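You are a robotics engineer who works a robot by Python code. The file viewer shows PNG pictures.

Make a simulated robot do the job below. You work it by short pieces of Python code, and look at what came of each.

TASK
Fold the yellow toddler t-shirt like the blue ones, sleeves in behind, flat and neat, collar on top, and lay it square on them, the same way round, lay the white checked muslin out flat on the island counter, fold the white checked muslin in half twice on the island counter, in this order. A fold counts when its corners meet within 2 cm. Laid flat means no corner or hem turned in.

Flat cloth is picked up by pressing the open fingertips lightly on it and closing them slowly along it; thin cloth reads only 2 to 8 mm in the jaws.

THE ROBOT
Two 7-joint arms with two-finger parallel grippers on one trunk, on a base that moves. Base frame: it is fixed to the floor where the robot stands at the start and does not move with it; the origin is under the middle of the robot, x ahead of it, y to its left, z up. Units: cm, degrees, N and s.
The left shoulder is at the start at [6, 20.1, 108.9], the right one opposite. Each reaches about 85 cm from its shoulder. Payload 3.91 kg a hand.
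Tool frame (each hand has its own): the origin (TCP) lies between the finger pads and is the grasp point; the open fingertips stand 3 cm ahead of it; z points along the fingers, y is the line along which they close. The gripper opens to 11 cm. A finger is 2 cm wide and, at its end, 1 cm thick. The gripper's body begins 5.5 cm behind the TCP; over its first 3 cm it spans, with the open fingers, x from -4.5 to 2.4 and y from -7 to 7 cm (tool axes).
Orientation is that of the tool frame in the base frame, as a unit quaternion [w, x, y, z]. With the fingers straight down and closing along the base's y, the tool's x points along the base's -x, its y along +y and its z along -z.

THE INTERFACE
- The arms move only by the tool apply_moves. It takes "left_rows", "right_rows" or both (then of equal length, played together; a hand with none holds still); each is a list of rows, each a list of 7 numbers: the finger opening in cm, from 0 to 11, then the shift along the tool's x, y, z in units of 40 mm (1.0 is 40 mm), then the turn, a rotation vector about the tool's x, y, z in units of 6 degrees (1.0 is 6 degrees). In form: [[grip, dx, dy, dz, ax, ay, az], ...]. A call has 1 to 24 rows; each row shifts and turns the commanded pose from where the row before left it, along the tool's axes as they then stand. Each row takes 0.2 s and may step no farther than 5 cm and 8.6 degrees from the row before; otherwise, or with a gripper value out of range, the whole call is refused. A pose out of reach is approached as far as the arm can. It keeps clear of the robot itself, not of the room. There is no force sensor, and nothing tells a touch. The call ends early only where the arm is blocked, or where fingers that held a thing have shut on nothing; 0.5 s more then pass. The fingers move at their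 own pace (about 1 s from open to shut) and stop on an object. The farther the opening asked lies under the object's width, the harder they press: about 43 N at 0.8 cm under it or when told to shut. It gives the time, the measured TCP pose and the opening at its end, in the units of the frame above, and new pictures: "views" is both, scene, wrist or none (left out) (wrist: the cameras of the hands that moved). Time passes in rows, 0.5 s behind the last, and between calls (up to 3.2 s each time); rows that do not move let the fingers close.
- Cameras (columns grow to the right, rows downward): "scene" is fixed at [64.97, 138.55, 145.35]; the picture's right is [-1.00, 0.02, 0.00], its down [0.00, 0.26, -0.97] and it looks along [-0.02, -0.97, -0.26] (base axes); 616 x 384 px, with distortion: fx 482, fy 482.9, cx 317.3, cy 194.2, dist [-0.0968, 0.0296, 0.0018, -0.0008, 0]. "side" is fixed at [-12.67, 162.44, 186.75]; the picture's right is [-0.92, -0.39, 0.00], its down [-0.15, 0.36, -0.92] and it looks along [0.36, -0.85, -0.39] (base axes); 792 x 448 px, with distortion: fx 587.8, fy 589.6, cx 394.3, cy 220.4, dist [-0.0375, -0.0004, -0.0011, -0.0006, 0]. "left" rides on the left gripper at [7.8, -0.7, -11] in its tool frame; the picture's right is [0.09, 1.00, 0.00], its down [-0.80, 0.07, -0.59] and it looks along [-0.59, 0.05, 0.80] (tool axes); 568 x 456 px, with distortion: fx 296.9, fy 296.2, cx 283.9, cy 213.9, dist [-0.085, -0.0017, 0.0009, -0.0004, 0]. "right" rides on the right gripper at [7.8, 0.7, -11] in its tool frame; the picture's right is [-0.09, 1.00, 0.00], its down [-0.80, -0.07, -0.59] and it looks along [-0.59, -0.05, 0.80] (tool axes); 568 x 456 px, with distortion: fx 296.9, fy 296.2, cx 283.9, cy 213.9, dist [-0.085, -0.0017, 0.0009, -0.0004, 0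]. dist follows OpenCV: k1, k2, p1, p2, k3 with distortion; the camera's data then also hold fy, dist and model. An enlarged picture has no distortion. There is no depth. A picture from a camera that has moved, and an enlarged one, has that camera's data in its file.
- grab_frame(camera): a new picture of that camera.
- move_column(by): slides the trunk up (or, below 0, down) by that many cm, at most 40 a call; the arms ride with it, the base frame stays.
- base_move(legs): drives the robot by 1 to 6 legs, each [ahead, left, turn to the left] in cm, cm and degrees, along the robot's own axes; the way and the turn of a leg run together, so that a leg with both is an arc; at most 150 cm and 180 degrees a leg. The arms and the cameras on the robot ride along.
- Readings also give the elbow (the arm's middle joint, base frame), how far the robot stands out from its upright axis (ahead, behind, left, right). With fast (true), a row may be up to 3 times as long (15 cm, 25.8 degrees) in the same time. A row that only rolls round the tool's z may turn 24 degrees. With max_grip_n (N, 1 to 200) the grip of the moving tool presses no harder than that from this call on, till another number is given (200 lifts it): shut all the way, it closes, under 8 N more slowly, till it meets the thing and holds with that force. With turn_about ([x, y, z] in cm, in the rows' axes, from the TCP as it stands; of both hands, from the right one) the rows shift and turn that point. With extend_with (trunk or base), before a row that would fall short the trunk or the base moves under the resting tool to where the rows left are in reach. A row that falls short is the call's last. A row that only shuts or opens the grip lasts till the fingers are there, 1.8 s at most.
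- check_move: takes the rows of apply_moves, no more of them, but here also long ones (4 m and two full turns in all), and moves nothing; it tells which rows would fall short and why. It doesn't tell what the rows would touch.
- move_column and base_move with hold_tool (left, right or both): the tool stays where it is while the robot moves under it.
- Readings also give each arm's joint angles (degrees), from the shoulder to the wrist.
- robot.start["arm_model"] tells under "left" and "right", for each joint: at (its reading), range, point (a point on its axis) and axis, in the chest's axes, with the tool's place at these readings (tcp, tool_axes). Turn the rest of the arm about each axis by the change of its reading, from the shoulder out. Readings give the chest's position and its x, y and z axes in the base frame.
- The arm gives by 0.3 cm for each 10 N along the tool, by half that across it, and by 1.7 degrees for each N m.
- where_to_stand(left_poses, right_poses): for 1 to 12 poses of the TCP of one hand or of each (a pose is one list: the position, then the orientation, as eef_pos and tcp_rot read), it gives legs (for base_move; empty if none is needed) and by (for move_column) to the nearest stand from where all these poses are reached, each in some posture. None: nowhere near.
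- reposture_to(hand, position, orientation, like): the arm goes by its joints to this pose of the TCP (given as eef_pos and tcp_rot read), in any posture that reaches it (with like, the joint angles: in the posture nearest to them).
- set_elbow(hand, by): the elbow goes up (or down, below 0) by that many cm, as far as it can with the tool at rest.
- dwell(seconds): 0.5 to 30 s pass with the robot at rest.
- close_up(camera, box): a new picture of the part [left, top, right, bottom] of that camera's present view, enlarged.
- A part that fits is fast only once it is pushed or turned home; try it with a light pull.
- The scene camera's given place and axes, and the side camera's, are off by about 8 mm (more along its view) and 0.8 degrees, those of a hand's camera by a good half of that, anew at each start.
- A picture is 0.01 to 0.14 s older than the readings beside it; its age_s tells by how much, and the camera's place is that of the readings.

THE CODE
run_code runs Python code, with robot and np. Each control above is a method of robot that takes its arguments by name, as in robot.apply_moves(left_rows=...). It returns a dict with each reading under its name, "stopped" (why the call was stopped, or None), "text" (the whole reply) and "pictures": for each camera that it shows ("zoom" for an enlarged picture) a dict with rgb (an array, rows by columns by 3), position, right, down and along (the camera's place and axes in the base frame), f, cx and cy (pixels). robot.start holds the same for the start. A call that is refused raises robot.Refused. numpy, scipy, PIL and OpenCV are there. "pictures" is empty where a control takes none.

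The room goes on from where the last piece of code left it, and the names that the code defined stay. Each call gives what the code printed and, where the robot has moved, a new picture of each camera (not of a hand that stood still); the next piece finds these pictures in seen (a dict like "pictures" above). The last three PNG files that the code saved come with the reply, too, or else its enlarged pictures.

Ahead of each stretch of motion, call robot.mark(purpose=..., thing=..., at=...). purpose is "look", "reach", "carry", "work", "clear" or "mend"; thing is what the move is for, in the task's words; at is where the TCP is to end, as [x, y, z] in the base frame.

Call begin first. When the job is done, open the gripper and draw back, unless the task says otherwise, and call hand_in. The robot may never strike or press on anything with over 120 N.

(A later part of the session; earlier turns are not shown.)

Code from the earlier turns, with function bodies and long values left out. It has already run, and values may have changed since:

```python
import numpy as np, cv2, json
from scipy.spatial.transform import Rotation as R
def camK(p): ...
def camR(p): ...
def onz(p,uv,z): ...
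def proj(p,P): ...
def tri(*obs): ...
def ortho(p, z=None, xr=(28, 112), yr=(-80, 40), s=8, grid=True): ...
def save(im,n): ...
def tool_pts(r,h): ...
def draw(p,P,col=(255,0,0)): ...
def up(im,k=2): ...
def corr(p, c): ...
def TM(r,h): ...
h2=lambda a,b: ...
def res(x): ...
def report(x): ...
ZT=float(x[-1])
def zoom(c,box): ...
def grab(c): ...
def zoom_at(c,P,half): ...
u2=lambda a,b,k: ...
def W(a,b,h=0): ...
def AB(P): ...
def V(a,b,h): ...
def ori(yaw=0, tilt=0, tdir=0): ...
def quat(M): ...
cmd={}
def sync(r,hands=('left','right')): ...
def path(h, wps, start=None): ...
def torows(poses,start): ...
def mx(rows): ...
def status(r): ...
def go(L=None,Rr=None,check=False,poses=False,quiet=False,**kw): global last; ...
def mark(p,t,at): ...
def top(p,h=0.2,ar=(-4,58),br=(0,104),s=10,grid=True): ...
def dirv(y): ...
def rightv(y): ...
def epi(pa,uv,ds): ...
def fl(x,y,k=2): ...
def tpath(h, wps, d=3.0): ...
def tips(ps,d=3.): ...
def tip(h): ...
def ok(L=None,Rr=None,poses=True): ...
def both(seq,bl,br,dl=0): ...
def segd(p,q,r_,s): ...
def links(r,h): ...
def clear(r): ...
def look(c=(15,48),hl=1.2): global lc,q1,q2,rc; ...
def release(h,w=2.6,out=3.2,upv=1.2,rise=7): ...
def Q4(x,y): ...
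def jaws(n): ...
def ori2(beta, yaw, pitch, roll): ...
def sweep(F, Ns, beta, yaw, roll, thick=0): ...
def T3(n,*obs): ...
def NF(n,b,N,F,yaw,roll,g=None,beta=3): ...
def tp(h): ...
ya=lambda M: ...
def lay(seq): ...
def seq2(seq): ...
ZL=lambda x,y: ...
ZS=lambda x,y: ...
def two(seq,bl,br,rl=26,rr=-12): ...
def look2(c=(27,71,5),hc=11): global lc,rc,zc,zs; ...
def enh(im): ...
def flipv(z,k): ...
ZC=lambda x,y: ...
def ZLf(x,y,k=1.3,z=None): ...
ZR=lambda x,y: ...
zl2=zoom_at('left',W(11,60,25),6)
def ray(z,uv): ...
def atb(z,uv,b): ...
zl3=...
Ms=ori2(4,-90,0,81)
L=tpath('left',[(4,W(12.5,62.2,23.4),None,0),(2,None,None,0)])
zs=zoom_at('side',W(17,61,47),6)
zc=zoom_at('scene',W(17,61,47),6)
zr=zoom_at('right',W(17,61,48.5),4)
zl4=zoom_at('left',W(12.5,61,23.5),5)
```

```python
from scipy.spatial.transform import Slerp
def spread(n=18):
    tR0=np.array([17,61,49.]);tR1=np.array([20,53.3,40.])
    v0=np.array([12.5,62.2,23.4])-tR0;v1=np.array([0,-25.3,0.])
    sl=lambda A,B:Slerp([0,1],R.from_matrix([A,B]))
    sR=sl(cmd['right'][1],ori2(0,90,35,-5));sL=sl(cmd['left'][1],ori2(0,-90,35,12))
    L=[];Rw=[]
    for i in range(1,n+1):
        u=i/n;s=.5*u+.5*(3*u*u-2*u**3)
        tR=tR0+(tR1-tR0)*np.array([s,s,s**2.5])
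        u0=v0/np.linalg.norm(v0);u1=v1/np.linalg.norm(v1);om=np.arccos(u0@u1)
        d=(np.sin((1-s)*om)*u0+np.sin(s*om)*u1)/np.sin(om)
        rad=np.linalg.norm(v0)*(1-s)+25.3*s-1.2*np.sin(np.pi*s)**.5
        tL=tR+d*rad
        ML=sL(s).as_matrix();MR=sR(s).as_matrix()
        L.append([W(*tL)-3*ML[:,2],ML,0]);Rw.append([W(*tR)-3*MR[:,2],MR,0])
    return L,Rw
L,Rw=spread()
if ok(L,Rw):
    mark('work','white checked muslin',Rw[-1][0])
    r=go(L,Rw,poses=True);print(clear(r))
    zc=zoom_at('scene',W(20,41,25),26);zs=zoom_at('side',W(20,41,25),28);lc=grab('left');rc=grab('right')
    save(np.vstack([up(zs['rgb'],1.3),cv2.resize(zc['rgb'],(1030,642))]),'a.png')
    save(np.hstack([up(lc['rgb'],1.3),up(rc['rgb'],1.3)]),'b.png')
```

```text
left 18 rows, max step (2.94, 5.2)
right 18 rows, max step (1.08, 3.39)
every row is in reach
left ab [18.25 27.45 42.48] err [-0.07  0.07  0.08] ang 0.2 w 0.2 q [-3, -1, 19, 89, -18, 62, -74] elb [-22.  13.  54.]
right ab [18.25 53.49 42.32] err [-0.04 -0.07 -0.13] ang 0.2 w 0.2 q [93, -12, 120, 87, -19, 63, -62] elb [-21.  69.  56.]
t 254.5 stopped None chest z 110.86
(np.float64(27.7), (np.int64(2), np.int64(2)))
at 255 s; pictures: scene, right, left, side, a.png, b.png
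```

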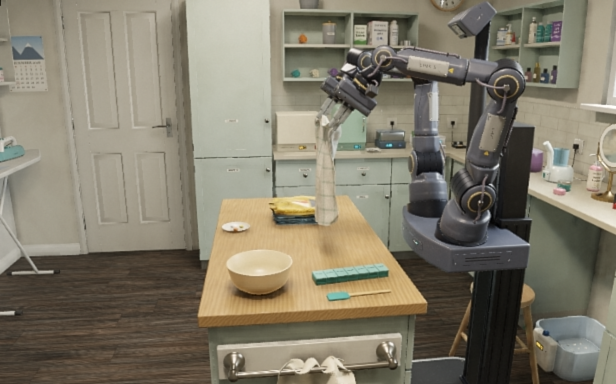

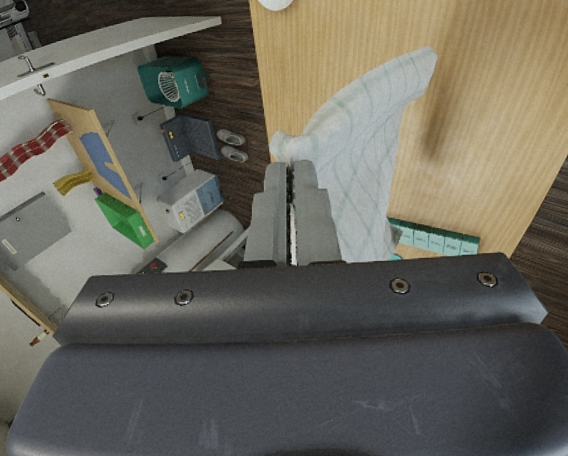

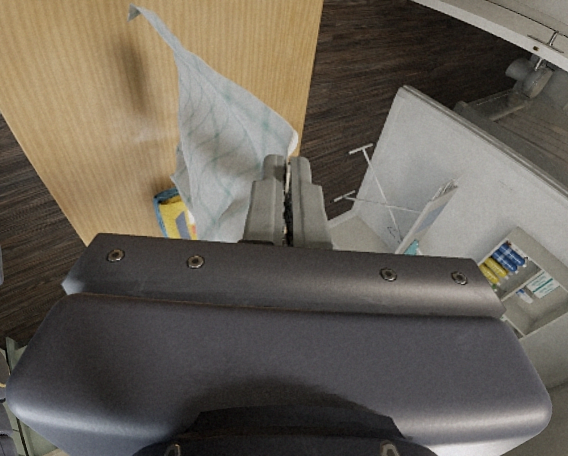

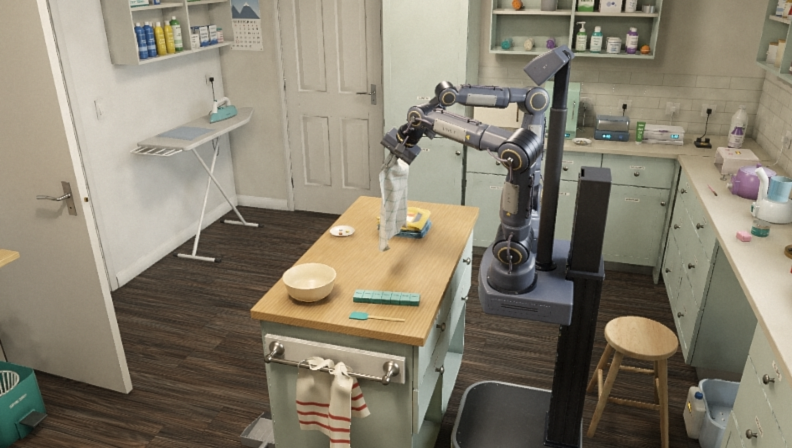

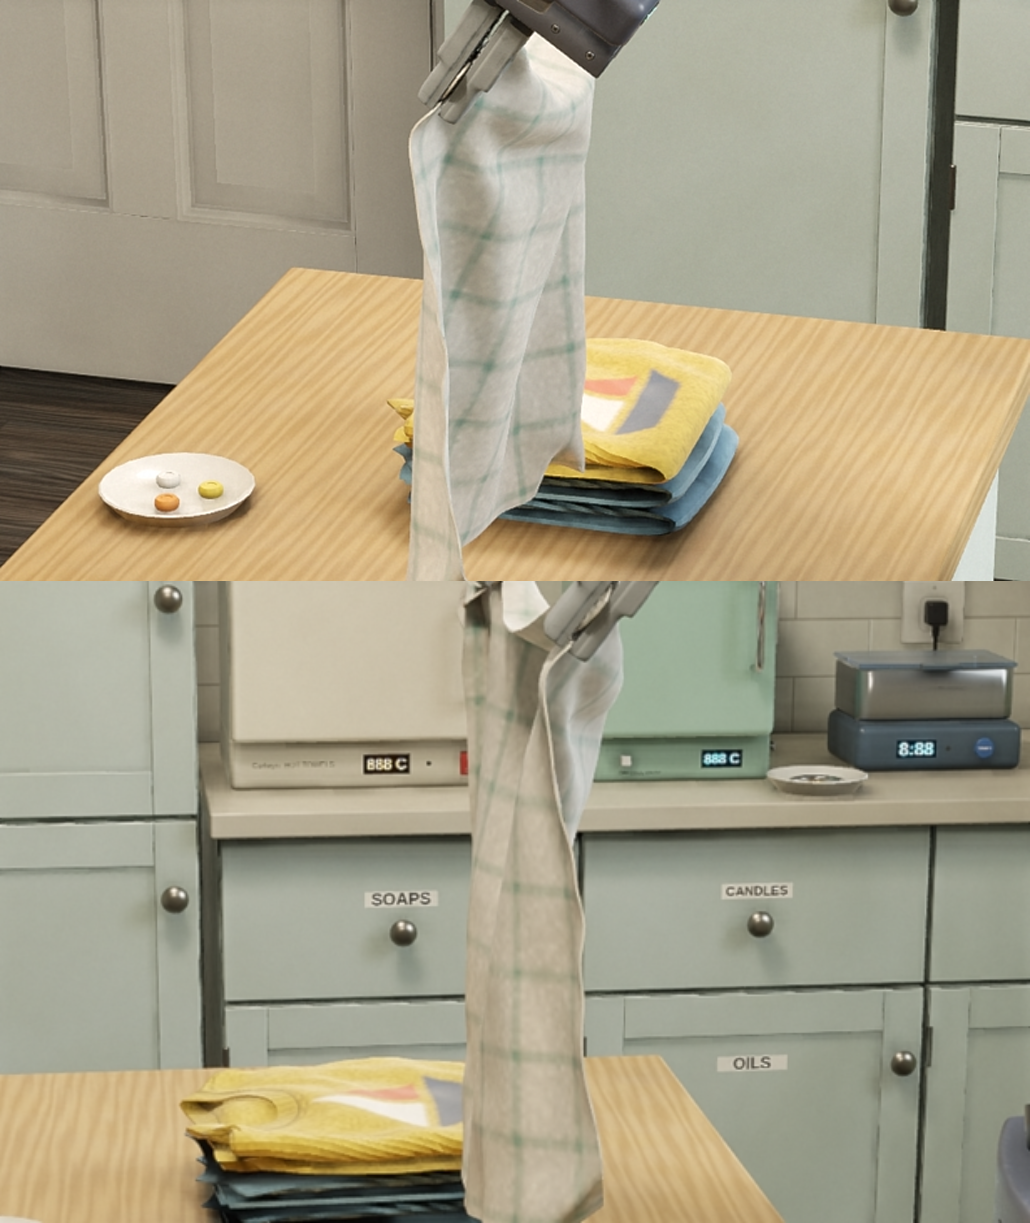

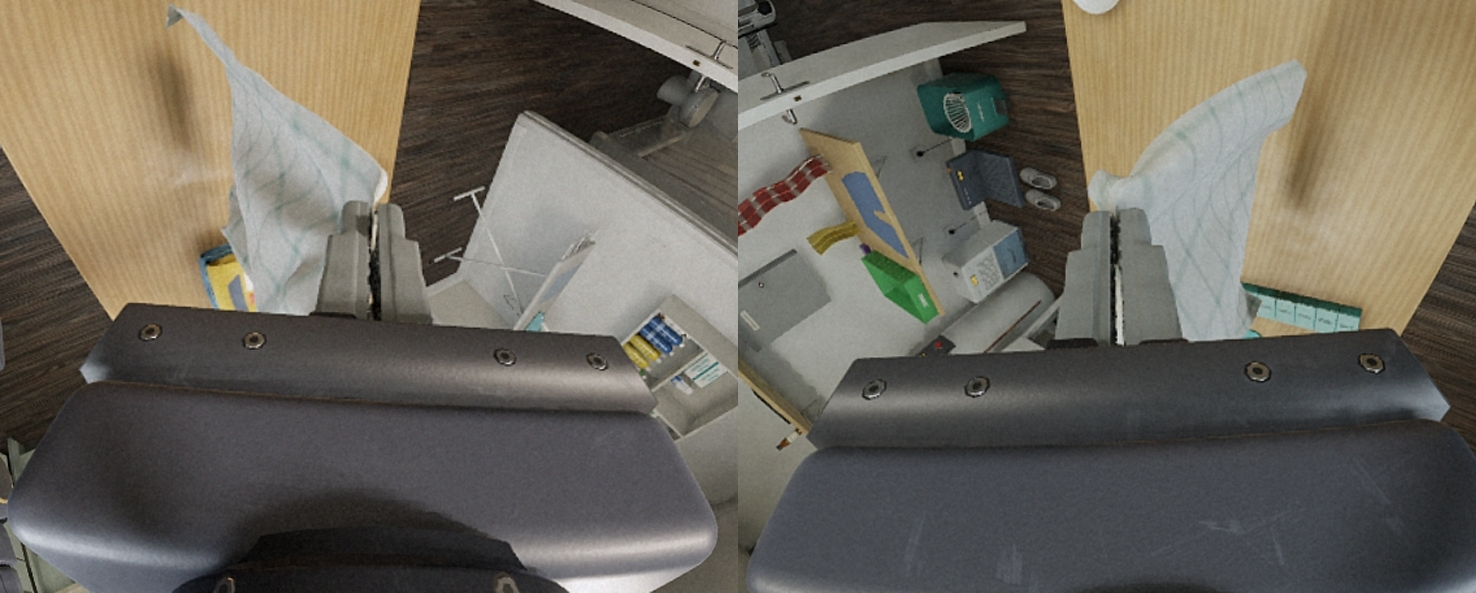

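```python
zl=zoom_at('left',W(20,26,11),7);zr=zoom_at('right',W(20,56,11),8)
save(np.hstack([up(zl['rgb'],1.3),up(zr['rgb'],1.3)]),'b.png')
zc=zoom_at('scene',W(20,32,13),9);zs=zoom_at('side',W(20,38,13),12)
save(np.vstack([up(zs['rgb'],1.3),cv2.resize(zc['rgb'],(1030,642))]),'a.png')
zc2=zoom_at('scene',W(19,42,39),7);zs2=zoom_at('side',W(19,42,39),10)
save(np.vstack([up(zs2['rgb'],1.3),cv2.resize(zc2['rgb'],(1030,642))]),'c.png')
```

```text
at 255 s; pictures: b.png, a.png, c.png
```

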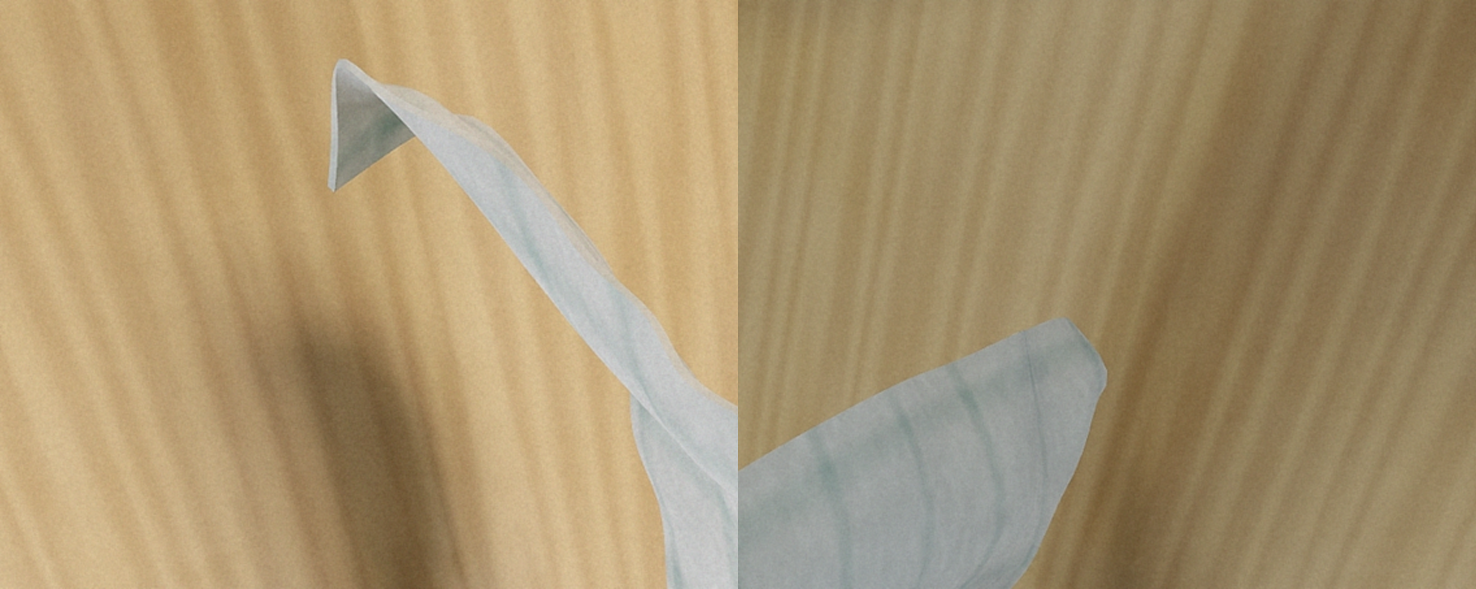

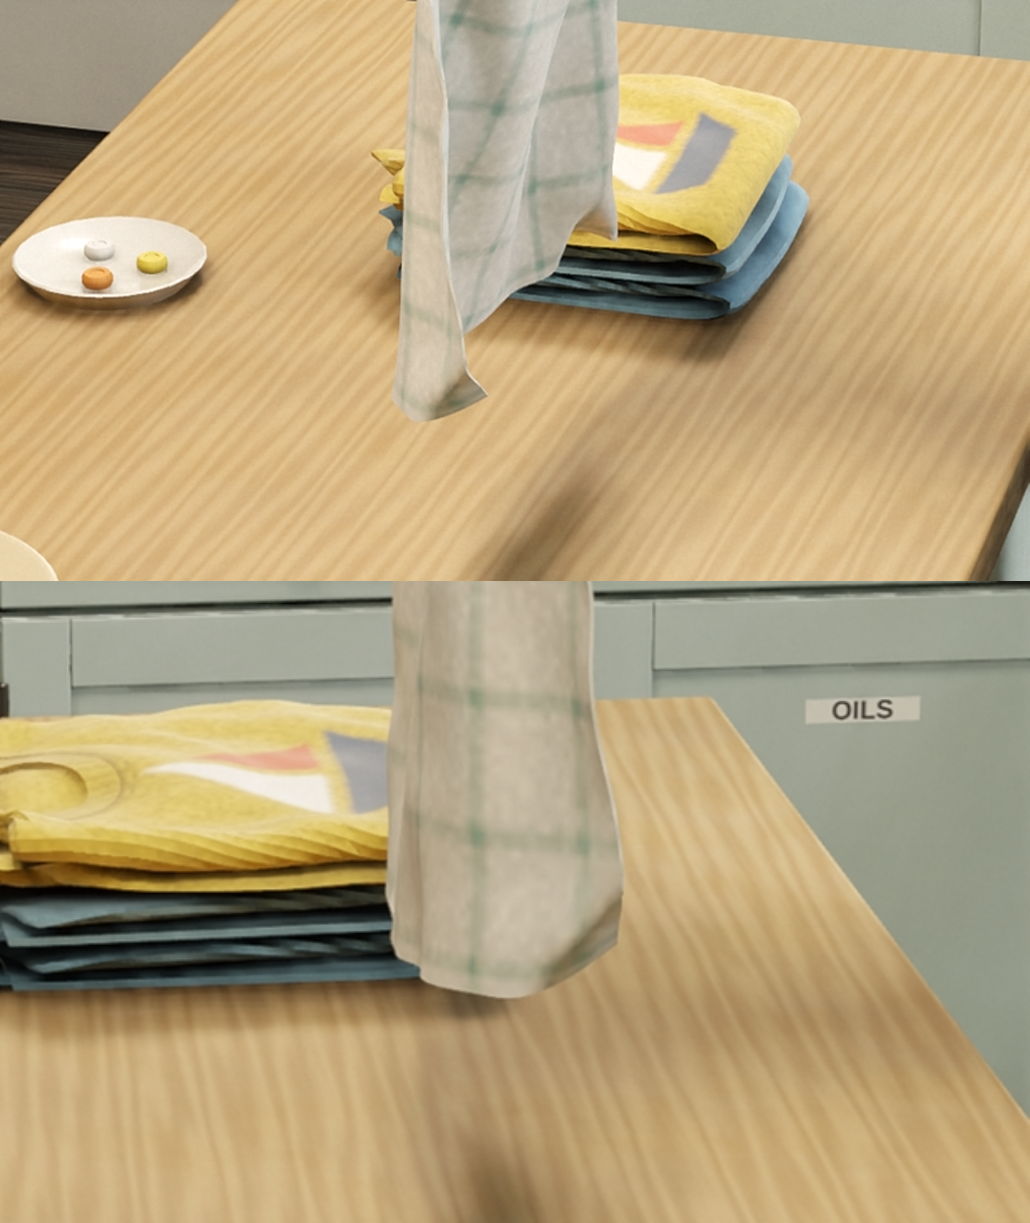

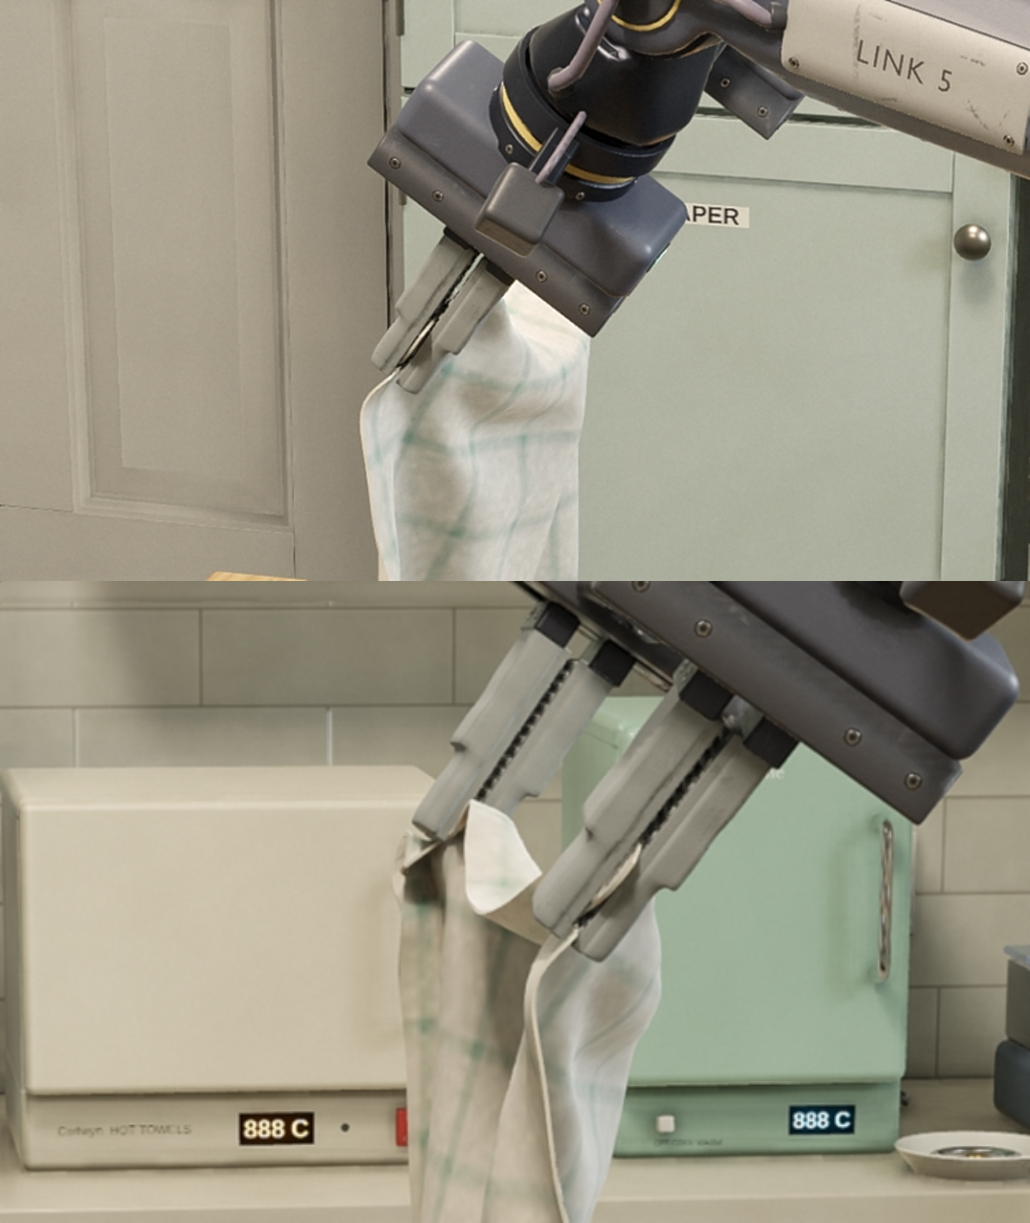

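```python
ZL=lambda x,y:(zl,u2(x,y,1.3));ZR=lambda x,y:(zr,u2(x-738,y,1.3));ZS=lambda x,y:(zs,u2(x,y,1.3));ZC=lambda x,y:(zc,((x+.5)*616/1030-.5,(y-581+.5)*385/642-.5))
T3('S',ZL(332,189),ZS(486,396),ZC(617,945))
T3('P',ZS(617,238),ZR(1105,375))
for y in (703,835,975): print(atb(zc,ZC(478,y)[1],28))
zc3=zoom_at('scene',W(20,30,26),27);save(enh(up(zc3['rgb'][:,200:420],3)),'a.png')
zs3=zoom_at('side',W(20,40,24),36);save(enh(up(zs3['rgb'][:,280:520],2.6)),'b.png')
```

```text
S [18.09 27.31 13.36] [0.19, 0.03, 0.18]
P [19.26 52.64  9.5 ] [0.09, 0.09]
[21.94 28.   20.57]
[21.91 28.   16.61]
[21.88 28.   12.35]
at 255 s; pictures: a.png, b.png
```

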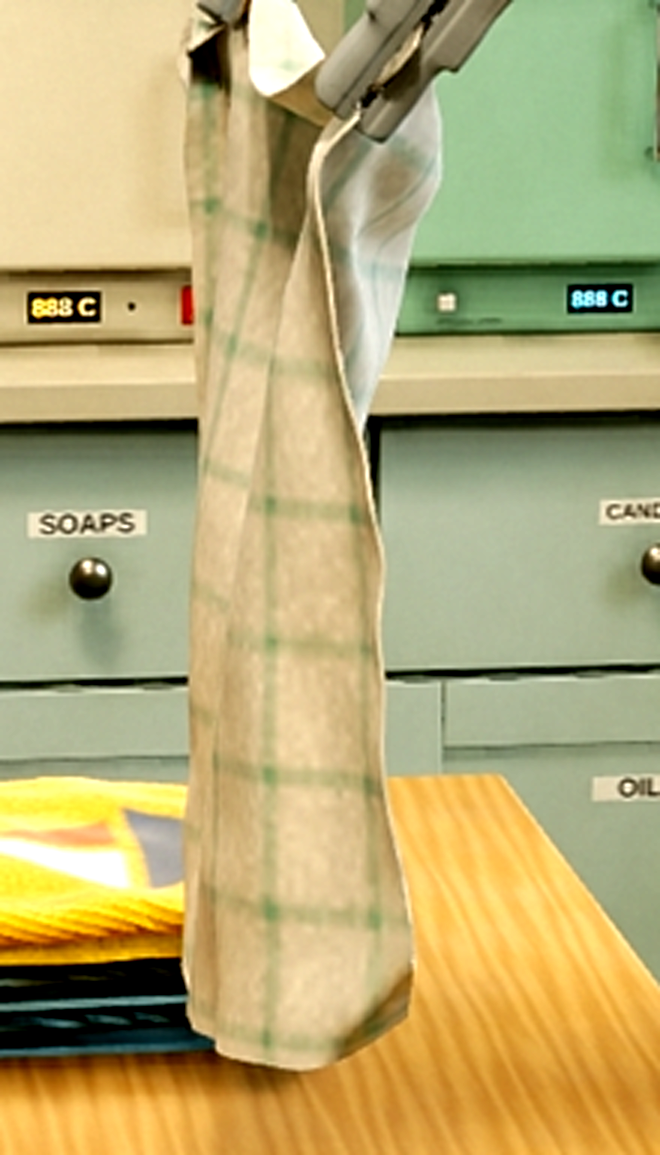

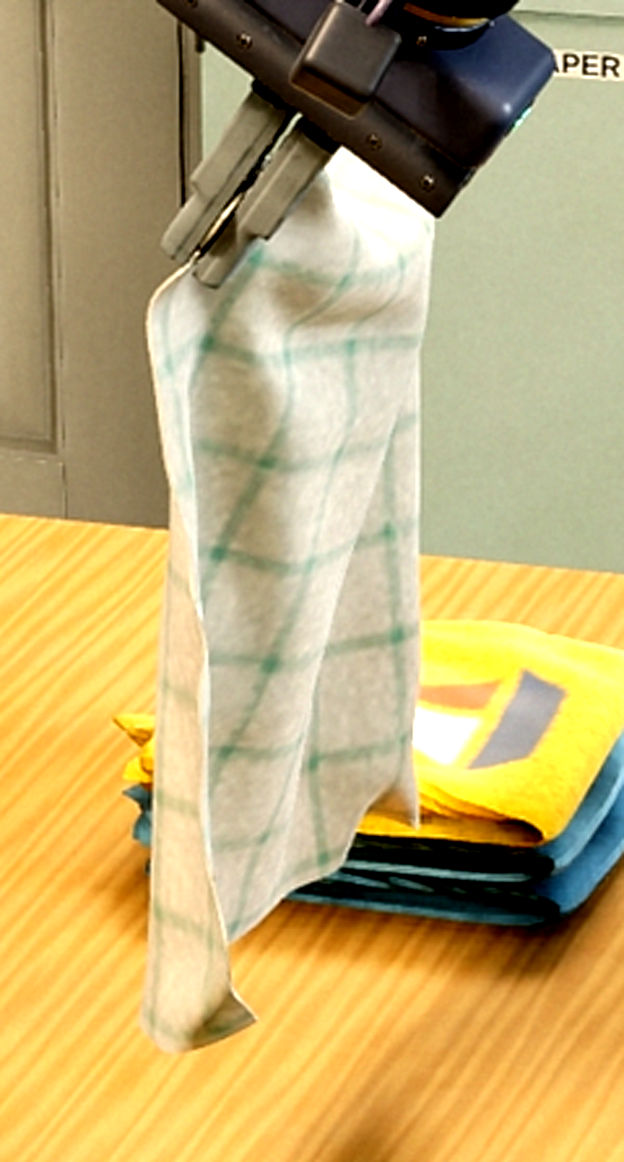

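```python
def mlay(seq,rl=-6,rr=6):
    L=tpath('left',[(n,W(a,b-s/2,h),ori2(0,-90,p,rl),g) for n,a,b,s,h,p,g in seq])
    Rw=tpath('right',[(n,W(a,b+s/2,h),ori2(0,90,p,rr),g) for n,a,b,s,h,p,g in seq]);return L,Rw
L,Rw=mlay([(8,-2.5,39.8,26.4,35,22,0),(4,-3,39.8,26.4,23,12,0),(5,9,39.8,26.4,15.5,0,0)])
if ok(L,Rw):
    mark('carry','white checked muslin',Rw[-1][0])
    r=go(L,Rw,poses=True);print(clear(r))
    look2((6,40,6),20)
    save(np.hstack([up(lc['rgb'],1.3),up(rc['rgb'],1.3)]),'b.png')
```

```text
left 17 rows, max step (4.08, 2.77)
right 17 rows, max step (4.08, 2.5)
every row is in reach
left ab [ 9.14 27.01 18.48] err [ 0.14  0.1  -0.  ] ang 0.5 w 0.2 q [1, 13, 22, 115, -32, 66, -52] elb [-14.  13.  53.]
right ab [ 9.09 52.77 18.38] err [ 0.09  0.08 -0.1 ] ang 0.2 w 0.2 q [106, -32, 124, 110, 2, 61, -71] elb [-17.  58.  55.]
t 259.6 stopped None chest z 110.85
(np.float64(21.5), (np.int64(1), np.int64(1)))
at 261 s; pictures: scene, right, left, side, a.png, b.png
```

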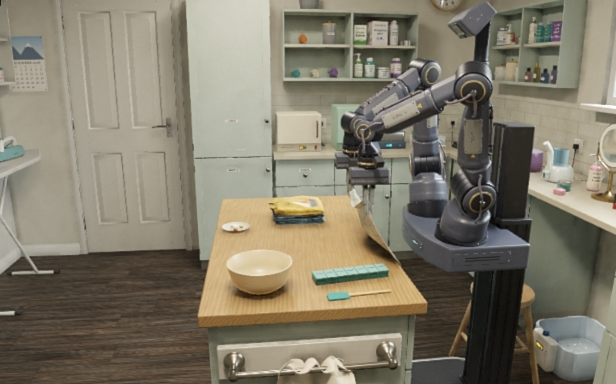

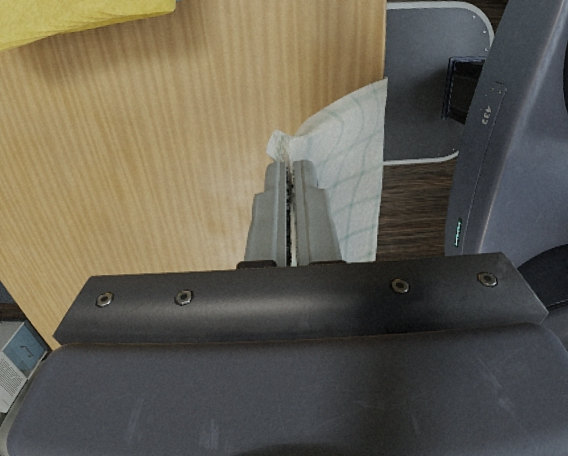

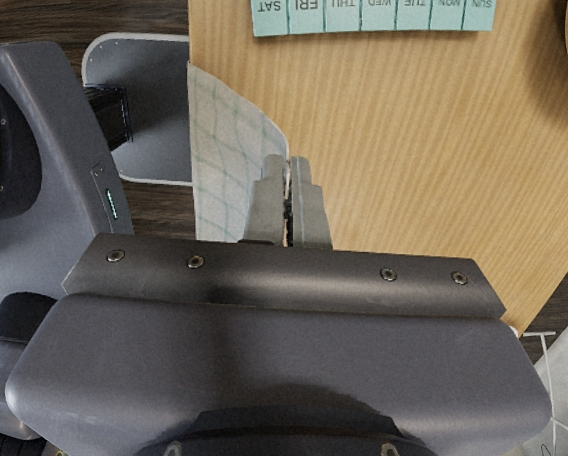

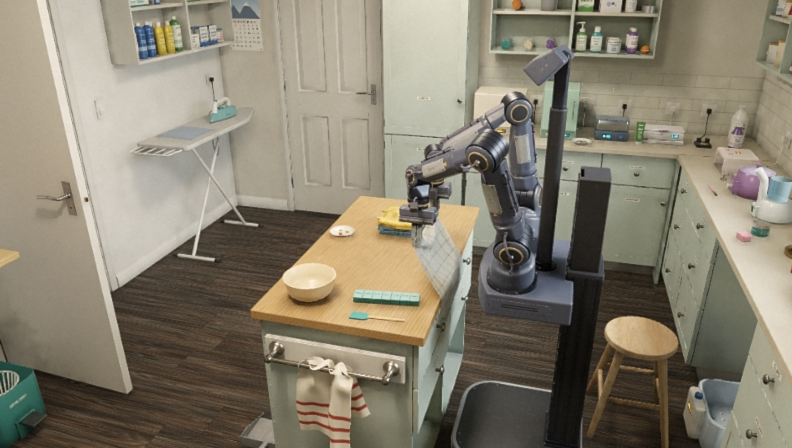

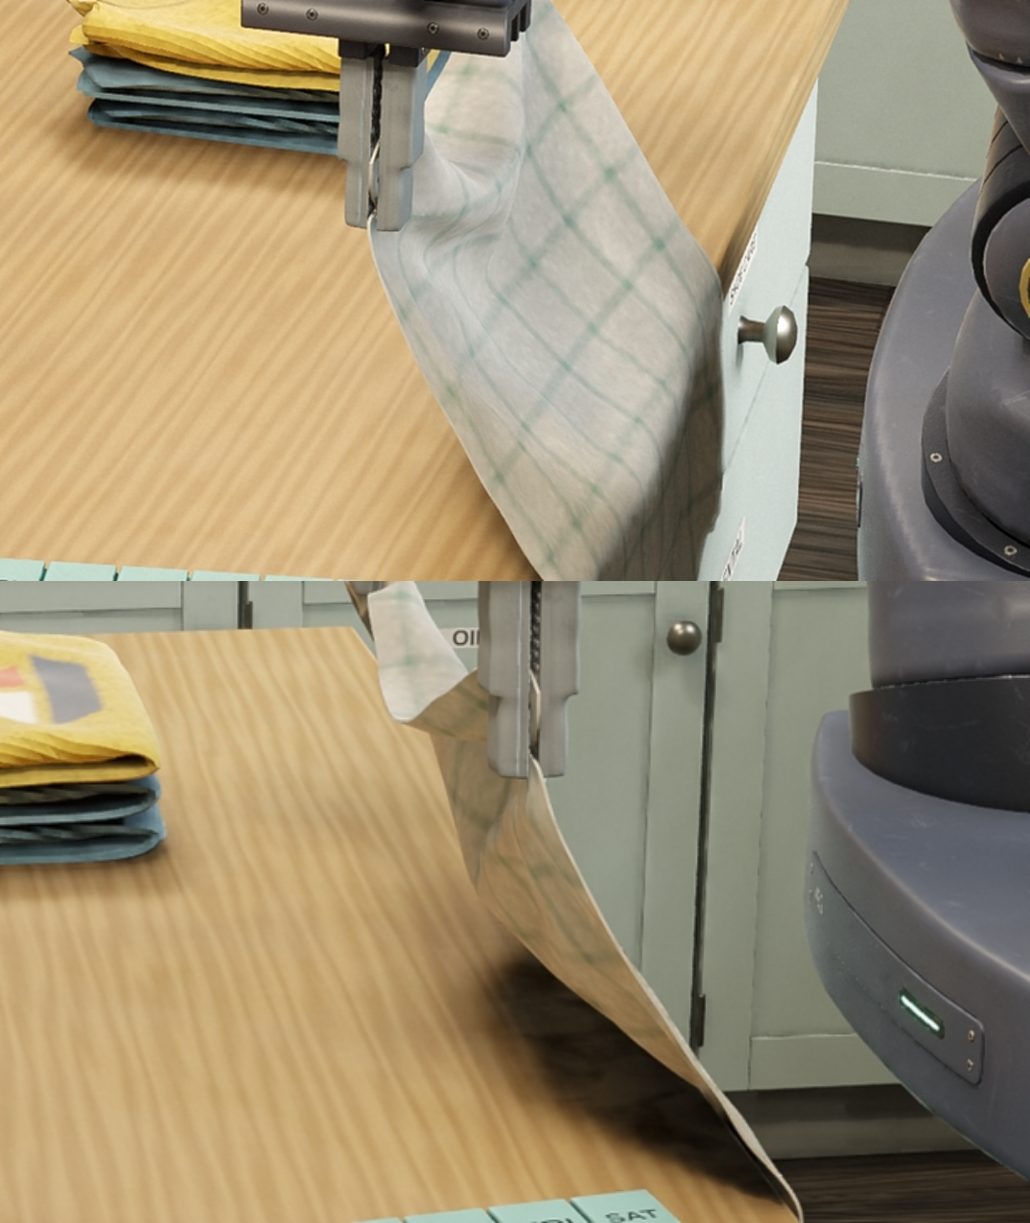

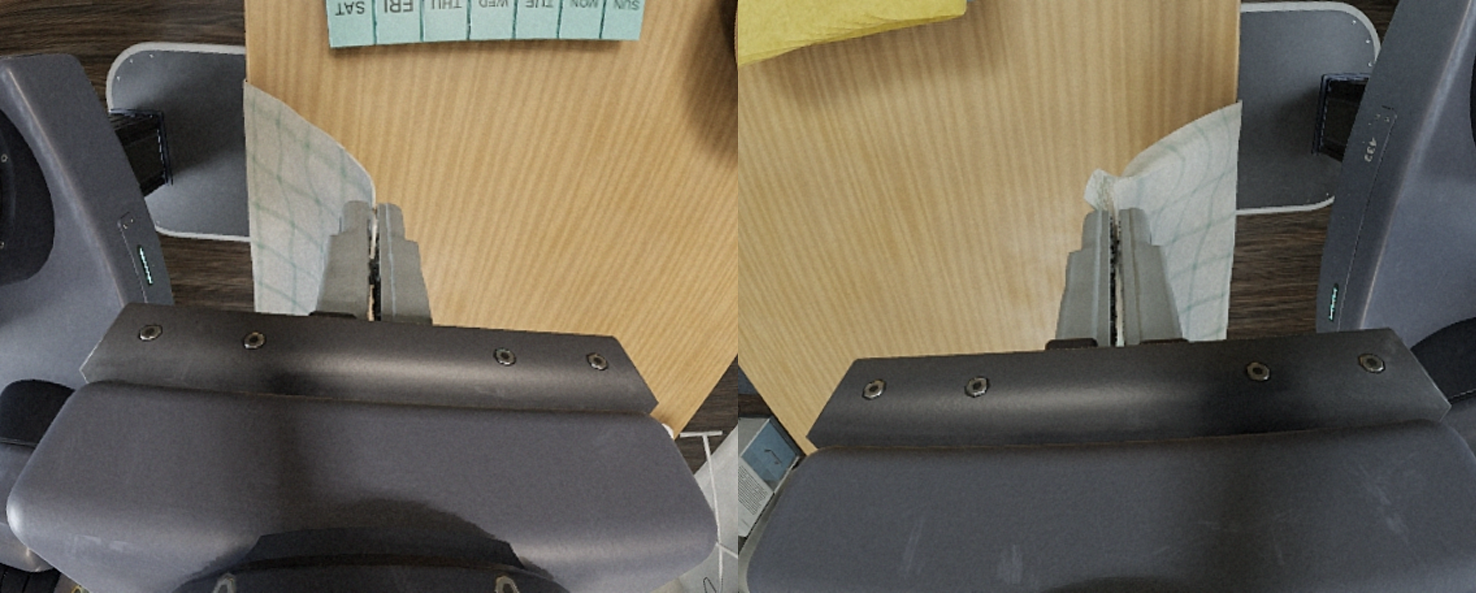

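```python
print(AB(onz(lc,u2(244,81,1.3),ZT+.3)),AB(onz(rc,u2(1241-738,101,1.3),ZT+.3)))
L,Rw=mlay([(5,21,39.9,27.0,8.5,-4,0),(5,31,39.9,27.2,3.8,-8,0),(4,35.3,39.9,27.2,1.1,-10,0)])
if ok(L,Rw):
    mark('carry','white checked muslin',Rw[-1][0])
    r=go(L,Rw,poses=True);print(clear(r))
    look2((22,40,1),22)
    zl=zoom_at('left',W(35,26.5,2),6);zr=zoom_at('right',W(35,54,2),5)
    save(np.hstack([up(zl['rgb'],1.3),up(zr['rgb'],1.3)]),'b.png')
    save(np.hstack([top(zs,.4,(0,44),(18,64),15),top(zc,.4,(0,44),(18,64),15)]),'c.png')
```

```text
[ 0.26 23.17  0.3 ] [-1.000e-02  5.563e+01  3.000e-01]
left 14 rows, max step (3.68, 0.8)
right 14 rows, max step (3.68, 0.8)
right hand would fall short: row 8, 9, 10, 11, 12, 13, 14 (row 8: joint 1, 2 at its end (1 is at the shoulder); short by 1.1 cm and 0.0 degrees; another posture of the arm reaches the last pose; with extend_with the robot looks for a place from which the rows are in reach)
at 261 s; pictures: scene, side
```

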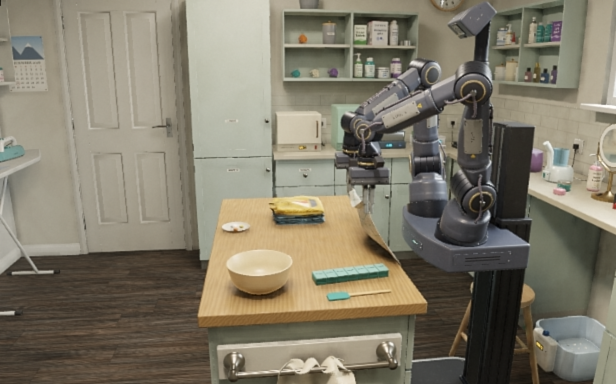

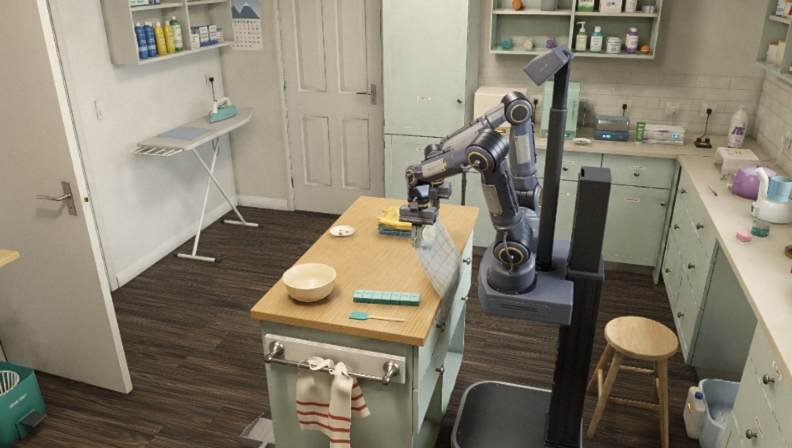

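```python
print(AB(onz(lc,u2(244,81,1.3),ZT+.3)))
def test(X,Z=0,back=False,da=0):
    e=0 if back else X; ez=0 if back else Z
    L,Rw=mlay([(5,9+da,39.8+X,26.4,15.5+Z,0,0),(4,21,39.9+(X+e)/2,27.0,8.5+(Z+ez)/2,-4,0),(4,31,39.9+e,27.2,3.8+ez,-8,0),(3,35.3,39.9+e,27.2,1.1+ez,-10,0)])
    r=robot.check_move(right_rows=torows(Rw,cmd['right']));return r['text'][:150]
for X,Z in ((6,0),(10,0),(14,0),(18,0),(22,0),(10,8),(0,15)):
    print(X,Z,test(X,Z))
```

```text
[ 0.26 23.17  0.3 ]
6 0 right hand would fall short: row 11, 12, 13, 14, 15, 16 (row 11: joint 1, 2 at its end (1 is at the shoulder); short by 2.2 cm and 1.0 degrees; anothe
10 0 right hand would fall short: row 10, 11, 12, 13, 14, 15, 16 (row 10: joint 1 at its end (1 is at the shoulder); short by 1.5 cm and 1.0 degrees; anoth
14 0 right hand would fall short: row 9, 10, 11, 12, 13, 14, 15, 16 (row 9: joint 1 at its end (1 is at the shoulder); short by 1.4 cm and 0.0 degrees; ano
18 0 right hand would fall short: row 8, 9, 10, 11, 12, 13, 14, 15, 16 (row 8: joint 1 at its end (1 is at the shoulder); short by 0.6 cm and 0.0 degrees; 
22 0 right hand would fall short: row 8, 9, 10, 11, 12, 13, 14, 15, 16 (row 8: joint 1 at its end (1 is at the shoulder); short by 3.9 cm and 1.0 degrees; 
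10 8 right hand would fall short: row 11, 12, 13, 14, 15, 16 (row 11: joint 1 at its end (1 is at the shoulder); short by 3.1 cm and 1.0 degrees; another p
0 15 right hand would fall short: row 12, 13, 14, 15, 16 (row 12: joint 1 at its end (1 is at the shoulder); short by 2.4 cm and 1.0 degrees; another postu
at 261 s; pictures: scene, side
```

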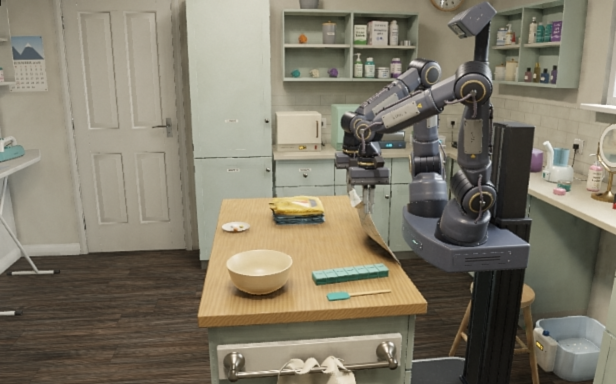

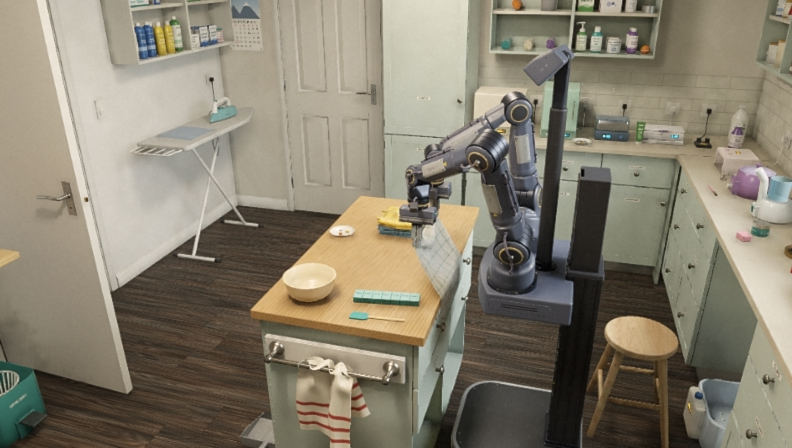

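```python
def test2(a,h,p,ro,db=0,p2=15,ro2=-15):
    Rw=tpath('right',[(5,W(a,53+db,h),ori2(0,90,p,ro),0),(4,W(15,53+db,12),ori2(0,90,p2,ro2),0),(3,W(23,53.3,8),ori2(0,90,0,0),0),(3,W(31,53.3,3.8),ori2(0,90,-8,6),0),(2,W(35.3,53.3,1.1),ori2(0,90,-10,6),0)])
    r=robot.check_move(right_rows=torows(Rw,cmd['right']));return r['text'][:110]
for args in ((9,15.5,38,-25),(9,15.5,38,-40),(9,15.5,30,-50),(9,18,35,-35),(4,20,30,-30),(4,20,25,-45),(0,22,20,-35),(0,22,15,-45),(4,20,30,-30,4),(0,22,15,-30,5)):
    print(args,test2(*args))
```

```text
(9, 15.5, 38, -25) every row is in reach
(9, 15.5, 38, -40) every row is in reach
(9, 15.5, 30, -50) right hand would fall short: row 14, 15, 16, 17 (row 14: joint 1, 2 at its end (1 is at the shoulder); short b
(9, 18, 35, -35) every row is in reach
(4, 20, 30, -30) every row is in reach
(4, 20, 25, -45) every row is in reach
(0, 22, 20, -35) every row is in reach
(0, 22, 15, -45) every row is in reach
(4, 20, 30, -30, 4) every row is in reach
(0, 22, 15, -30, 5) every row is in reach
at 261 s; pictures: scene, side
```

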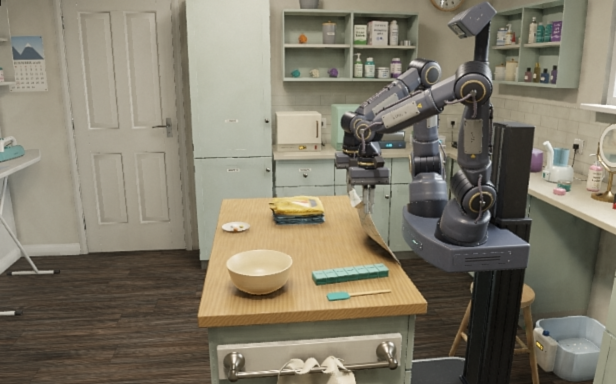

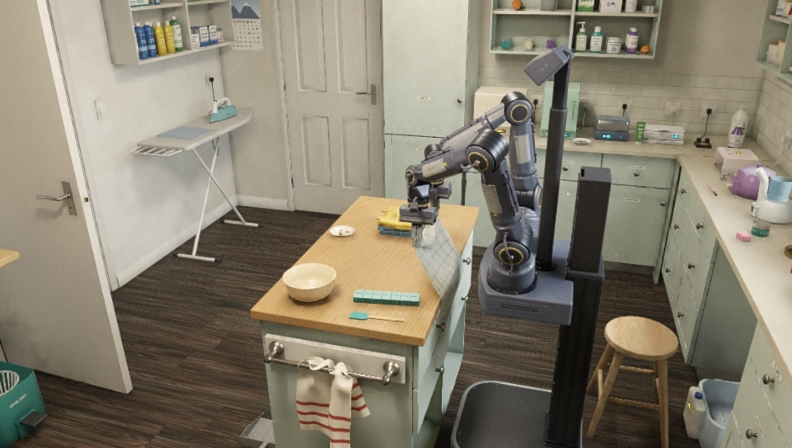

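```python
Rw=tpath('right',[(8,W(9,52.9,16),ori2(0,90,38,-30),0)])
mark('mend','white checked muslin',Rw[-1][0])
r=go(None,Rw,poses=True)
L=tpath('left',[(4,W(15,26.3,12),ori2(0,-90,0,-6),0),(4,W(23,26.0,8),ori2(0,-90,-4,-6),0),(4,W(31,25.9,3.8),ori2(0,-90,-8,-6),0),(4,W(35.3,25.9,1.1),ori2(0,-90,-10,-6),0)])
Rw=tpath('right',[(4,W(15,53,12),ori2(0,90,20,-17),0),(4,W(23,53.2,8),ori2(0,90,2,-2),0),(4,W(31,53.3,3.8),ori2(0,90,-8,6),0),(4,W(35.3,53.3,1.1),ori2(0,90,-10,6),0)])
if ok(L,Rw):
    mark('carry','white checked muslin',Rw[-1][0])
    r=go(L,Rw,poses=True);print(clear(r))
    look2((22,40,1),22)
    zl=zoom_at('left',W(35,26,2),6);zr=zoom_at('right',W(35,54,2),5)
    save(np.hstack([up(zl['rgb'],1.3),up(zr['rgb'],1.3)]),'b.png')
    save(np.hstack([top(zs,.4,(0,44),(18,64),15),top(zc,.4,(0,44),(18,64),15)]),'c.png')
```

```text
left ab [ 9.14 27.07 18.49] err [0.14 0.16 0.01] ang 0.5 w 0.2 q [1, 13, 22, 115, -32, 66, -52] elb [-14.  13.  53.]
right ab [ 7.46 54.51 17.9 ] err [ 0.06  0.11 -0.15] ang 0.1 w 0.2 q [89, 9, 103, 143, -27, 4, -68] elb [-22.  81.  52.]
t 263.0 stopped None chest z 110.85
left 16 rows, max step (2.51, 1.0)
right 16 rows, max step (2.58, 5.85)
every row is in reach
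left ab [36.06 26.41  4.32] err [0.24 0.19 0.28] ang 0.3 w 0.27 q [0, 70, 14, 41, -38, 86, -74] elb [10. 20. 33.]
right ab [35.79 53.18  3.82] err [-0.03  0.19 -0.22] ang 0.2 w 0.2 q [-5, 78, 27, 34, -48, 91, -65] elb [11. 64. 30.]
t 267.1 stopped None chest z 110.89
(np.float64(22.5), (np.int64(1), np.int64(1)))
at 267 s; pictures: scene, right, left, side, a.png, b.png, c.png
```

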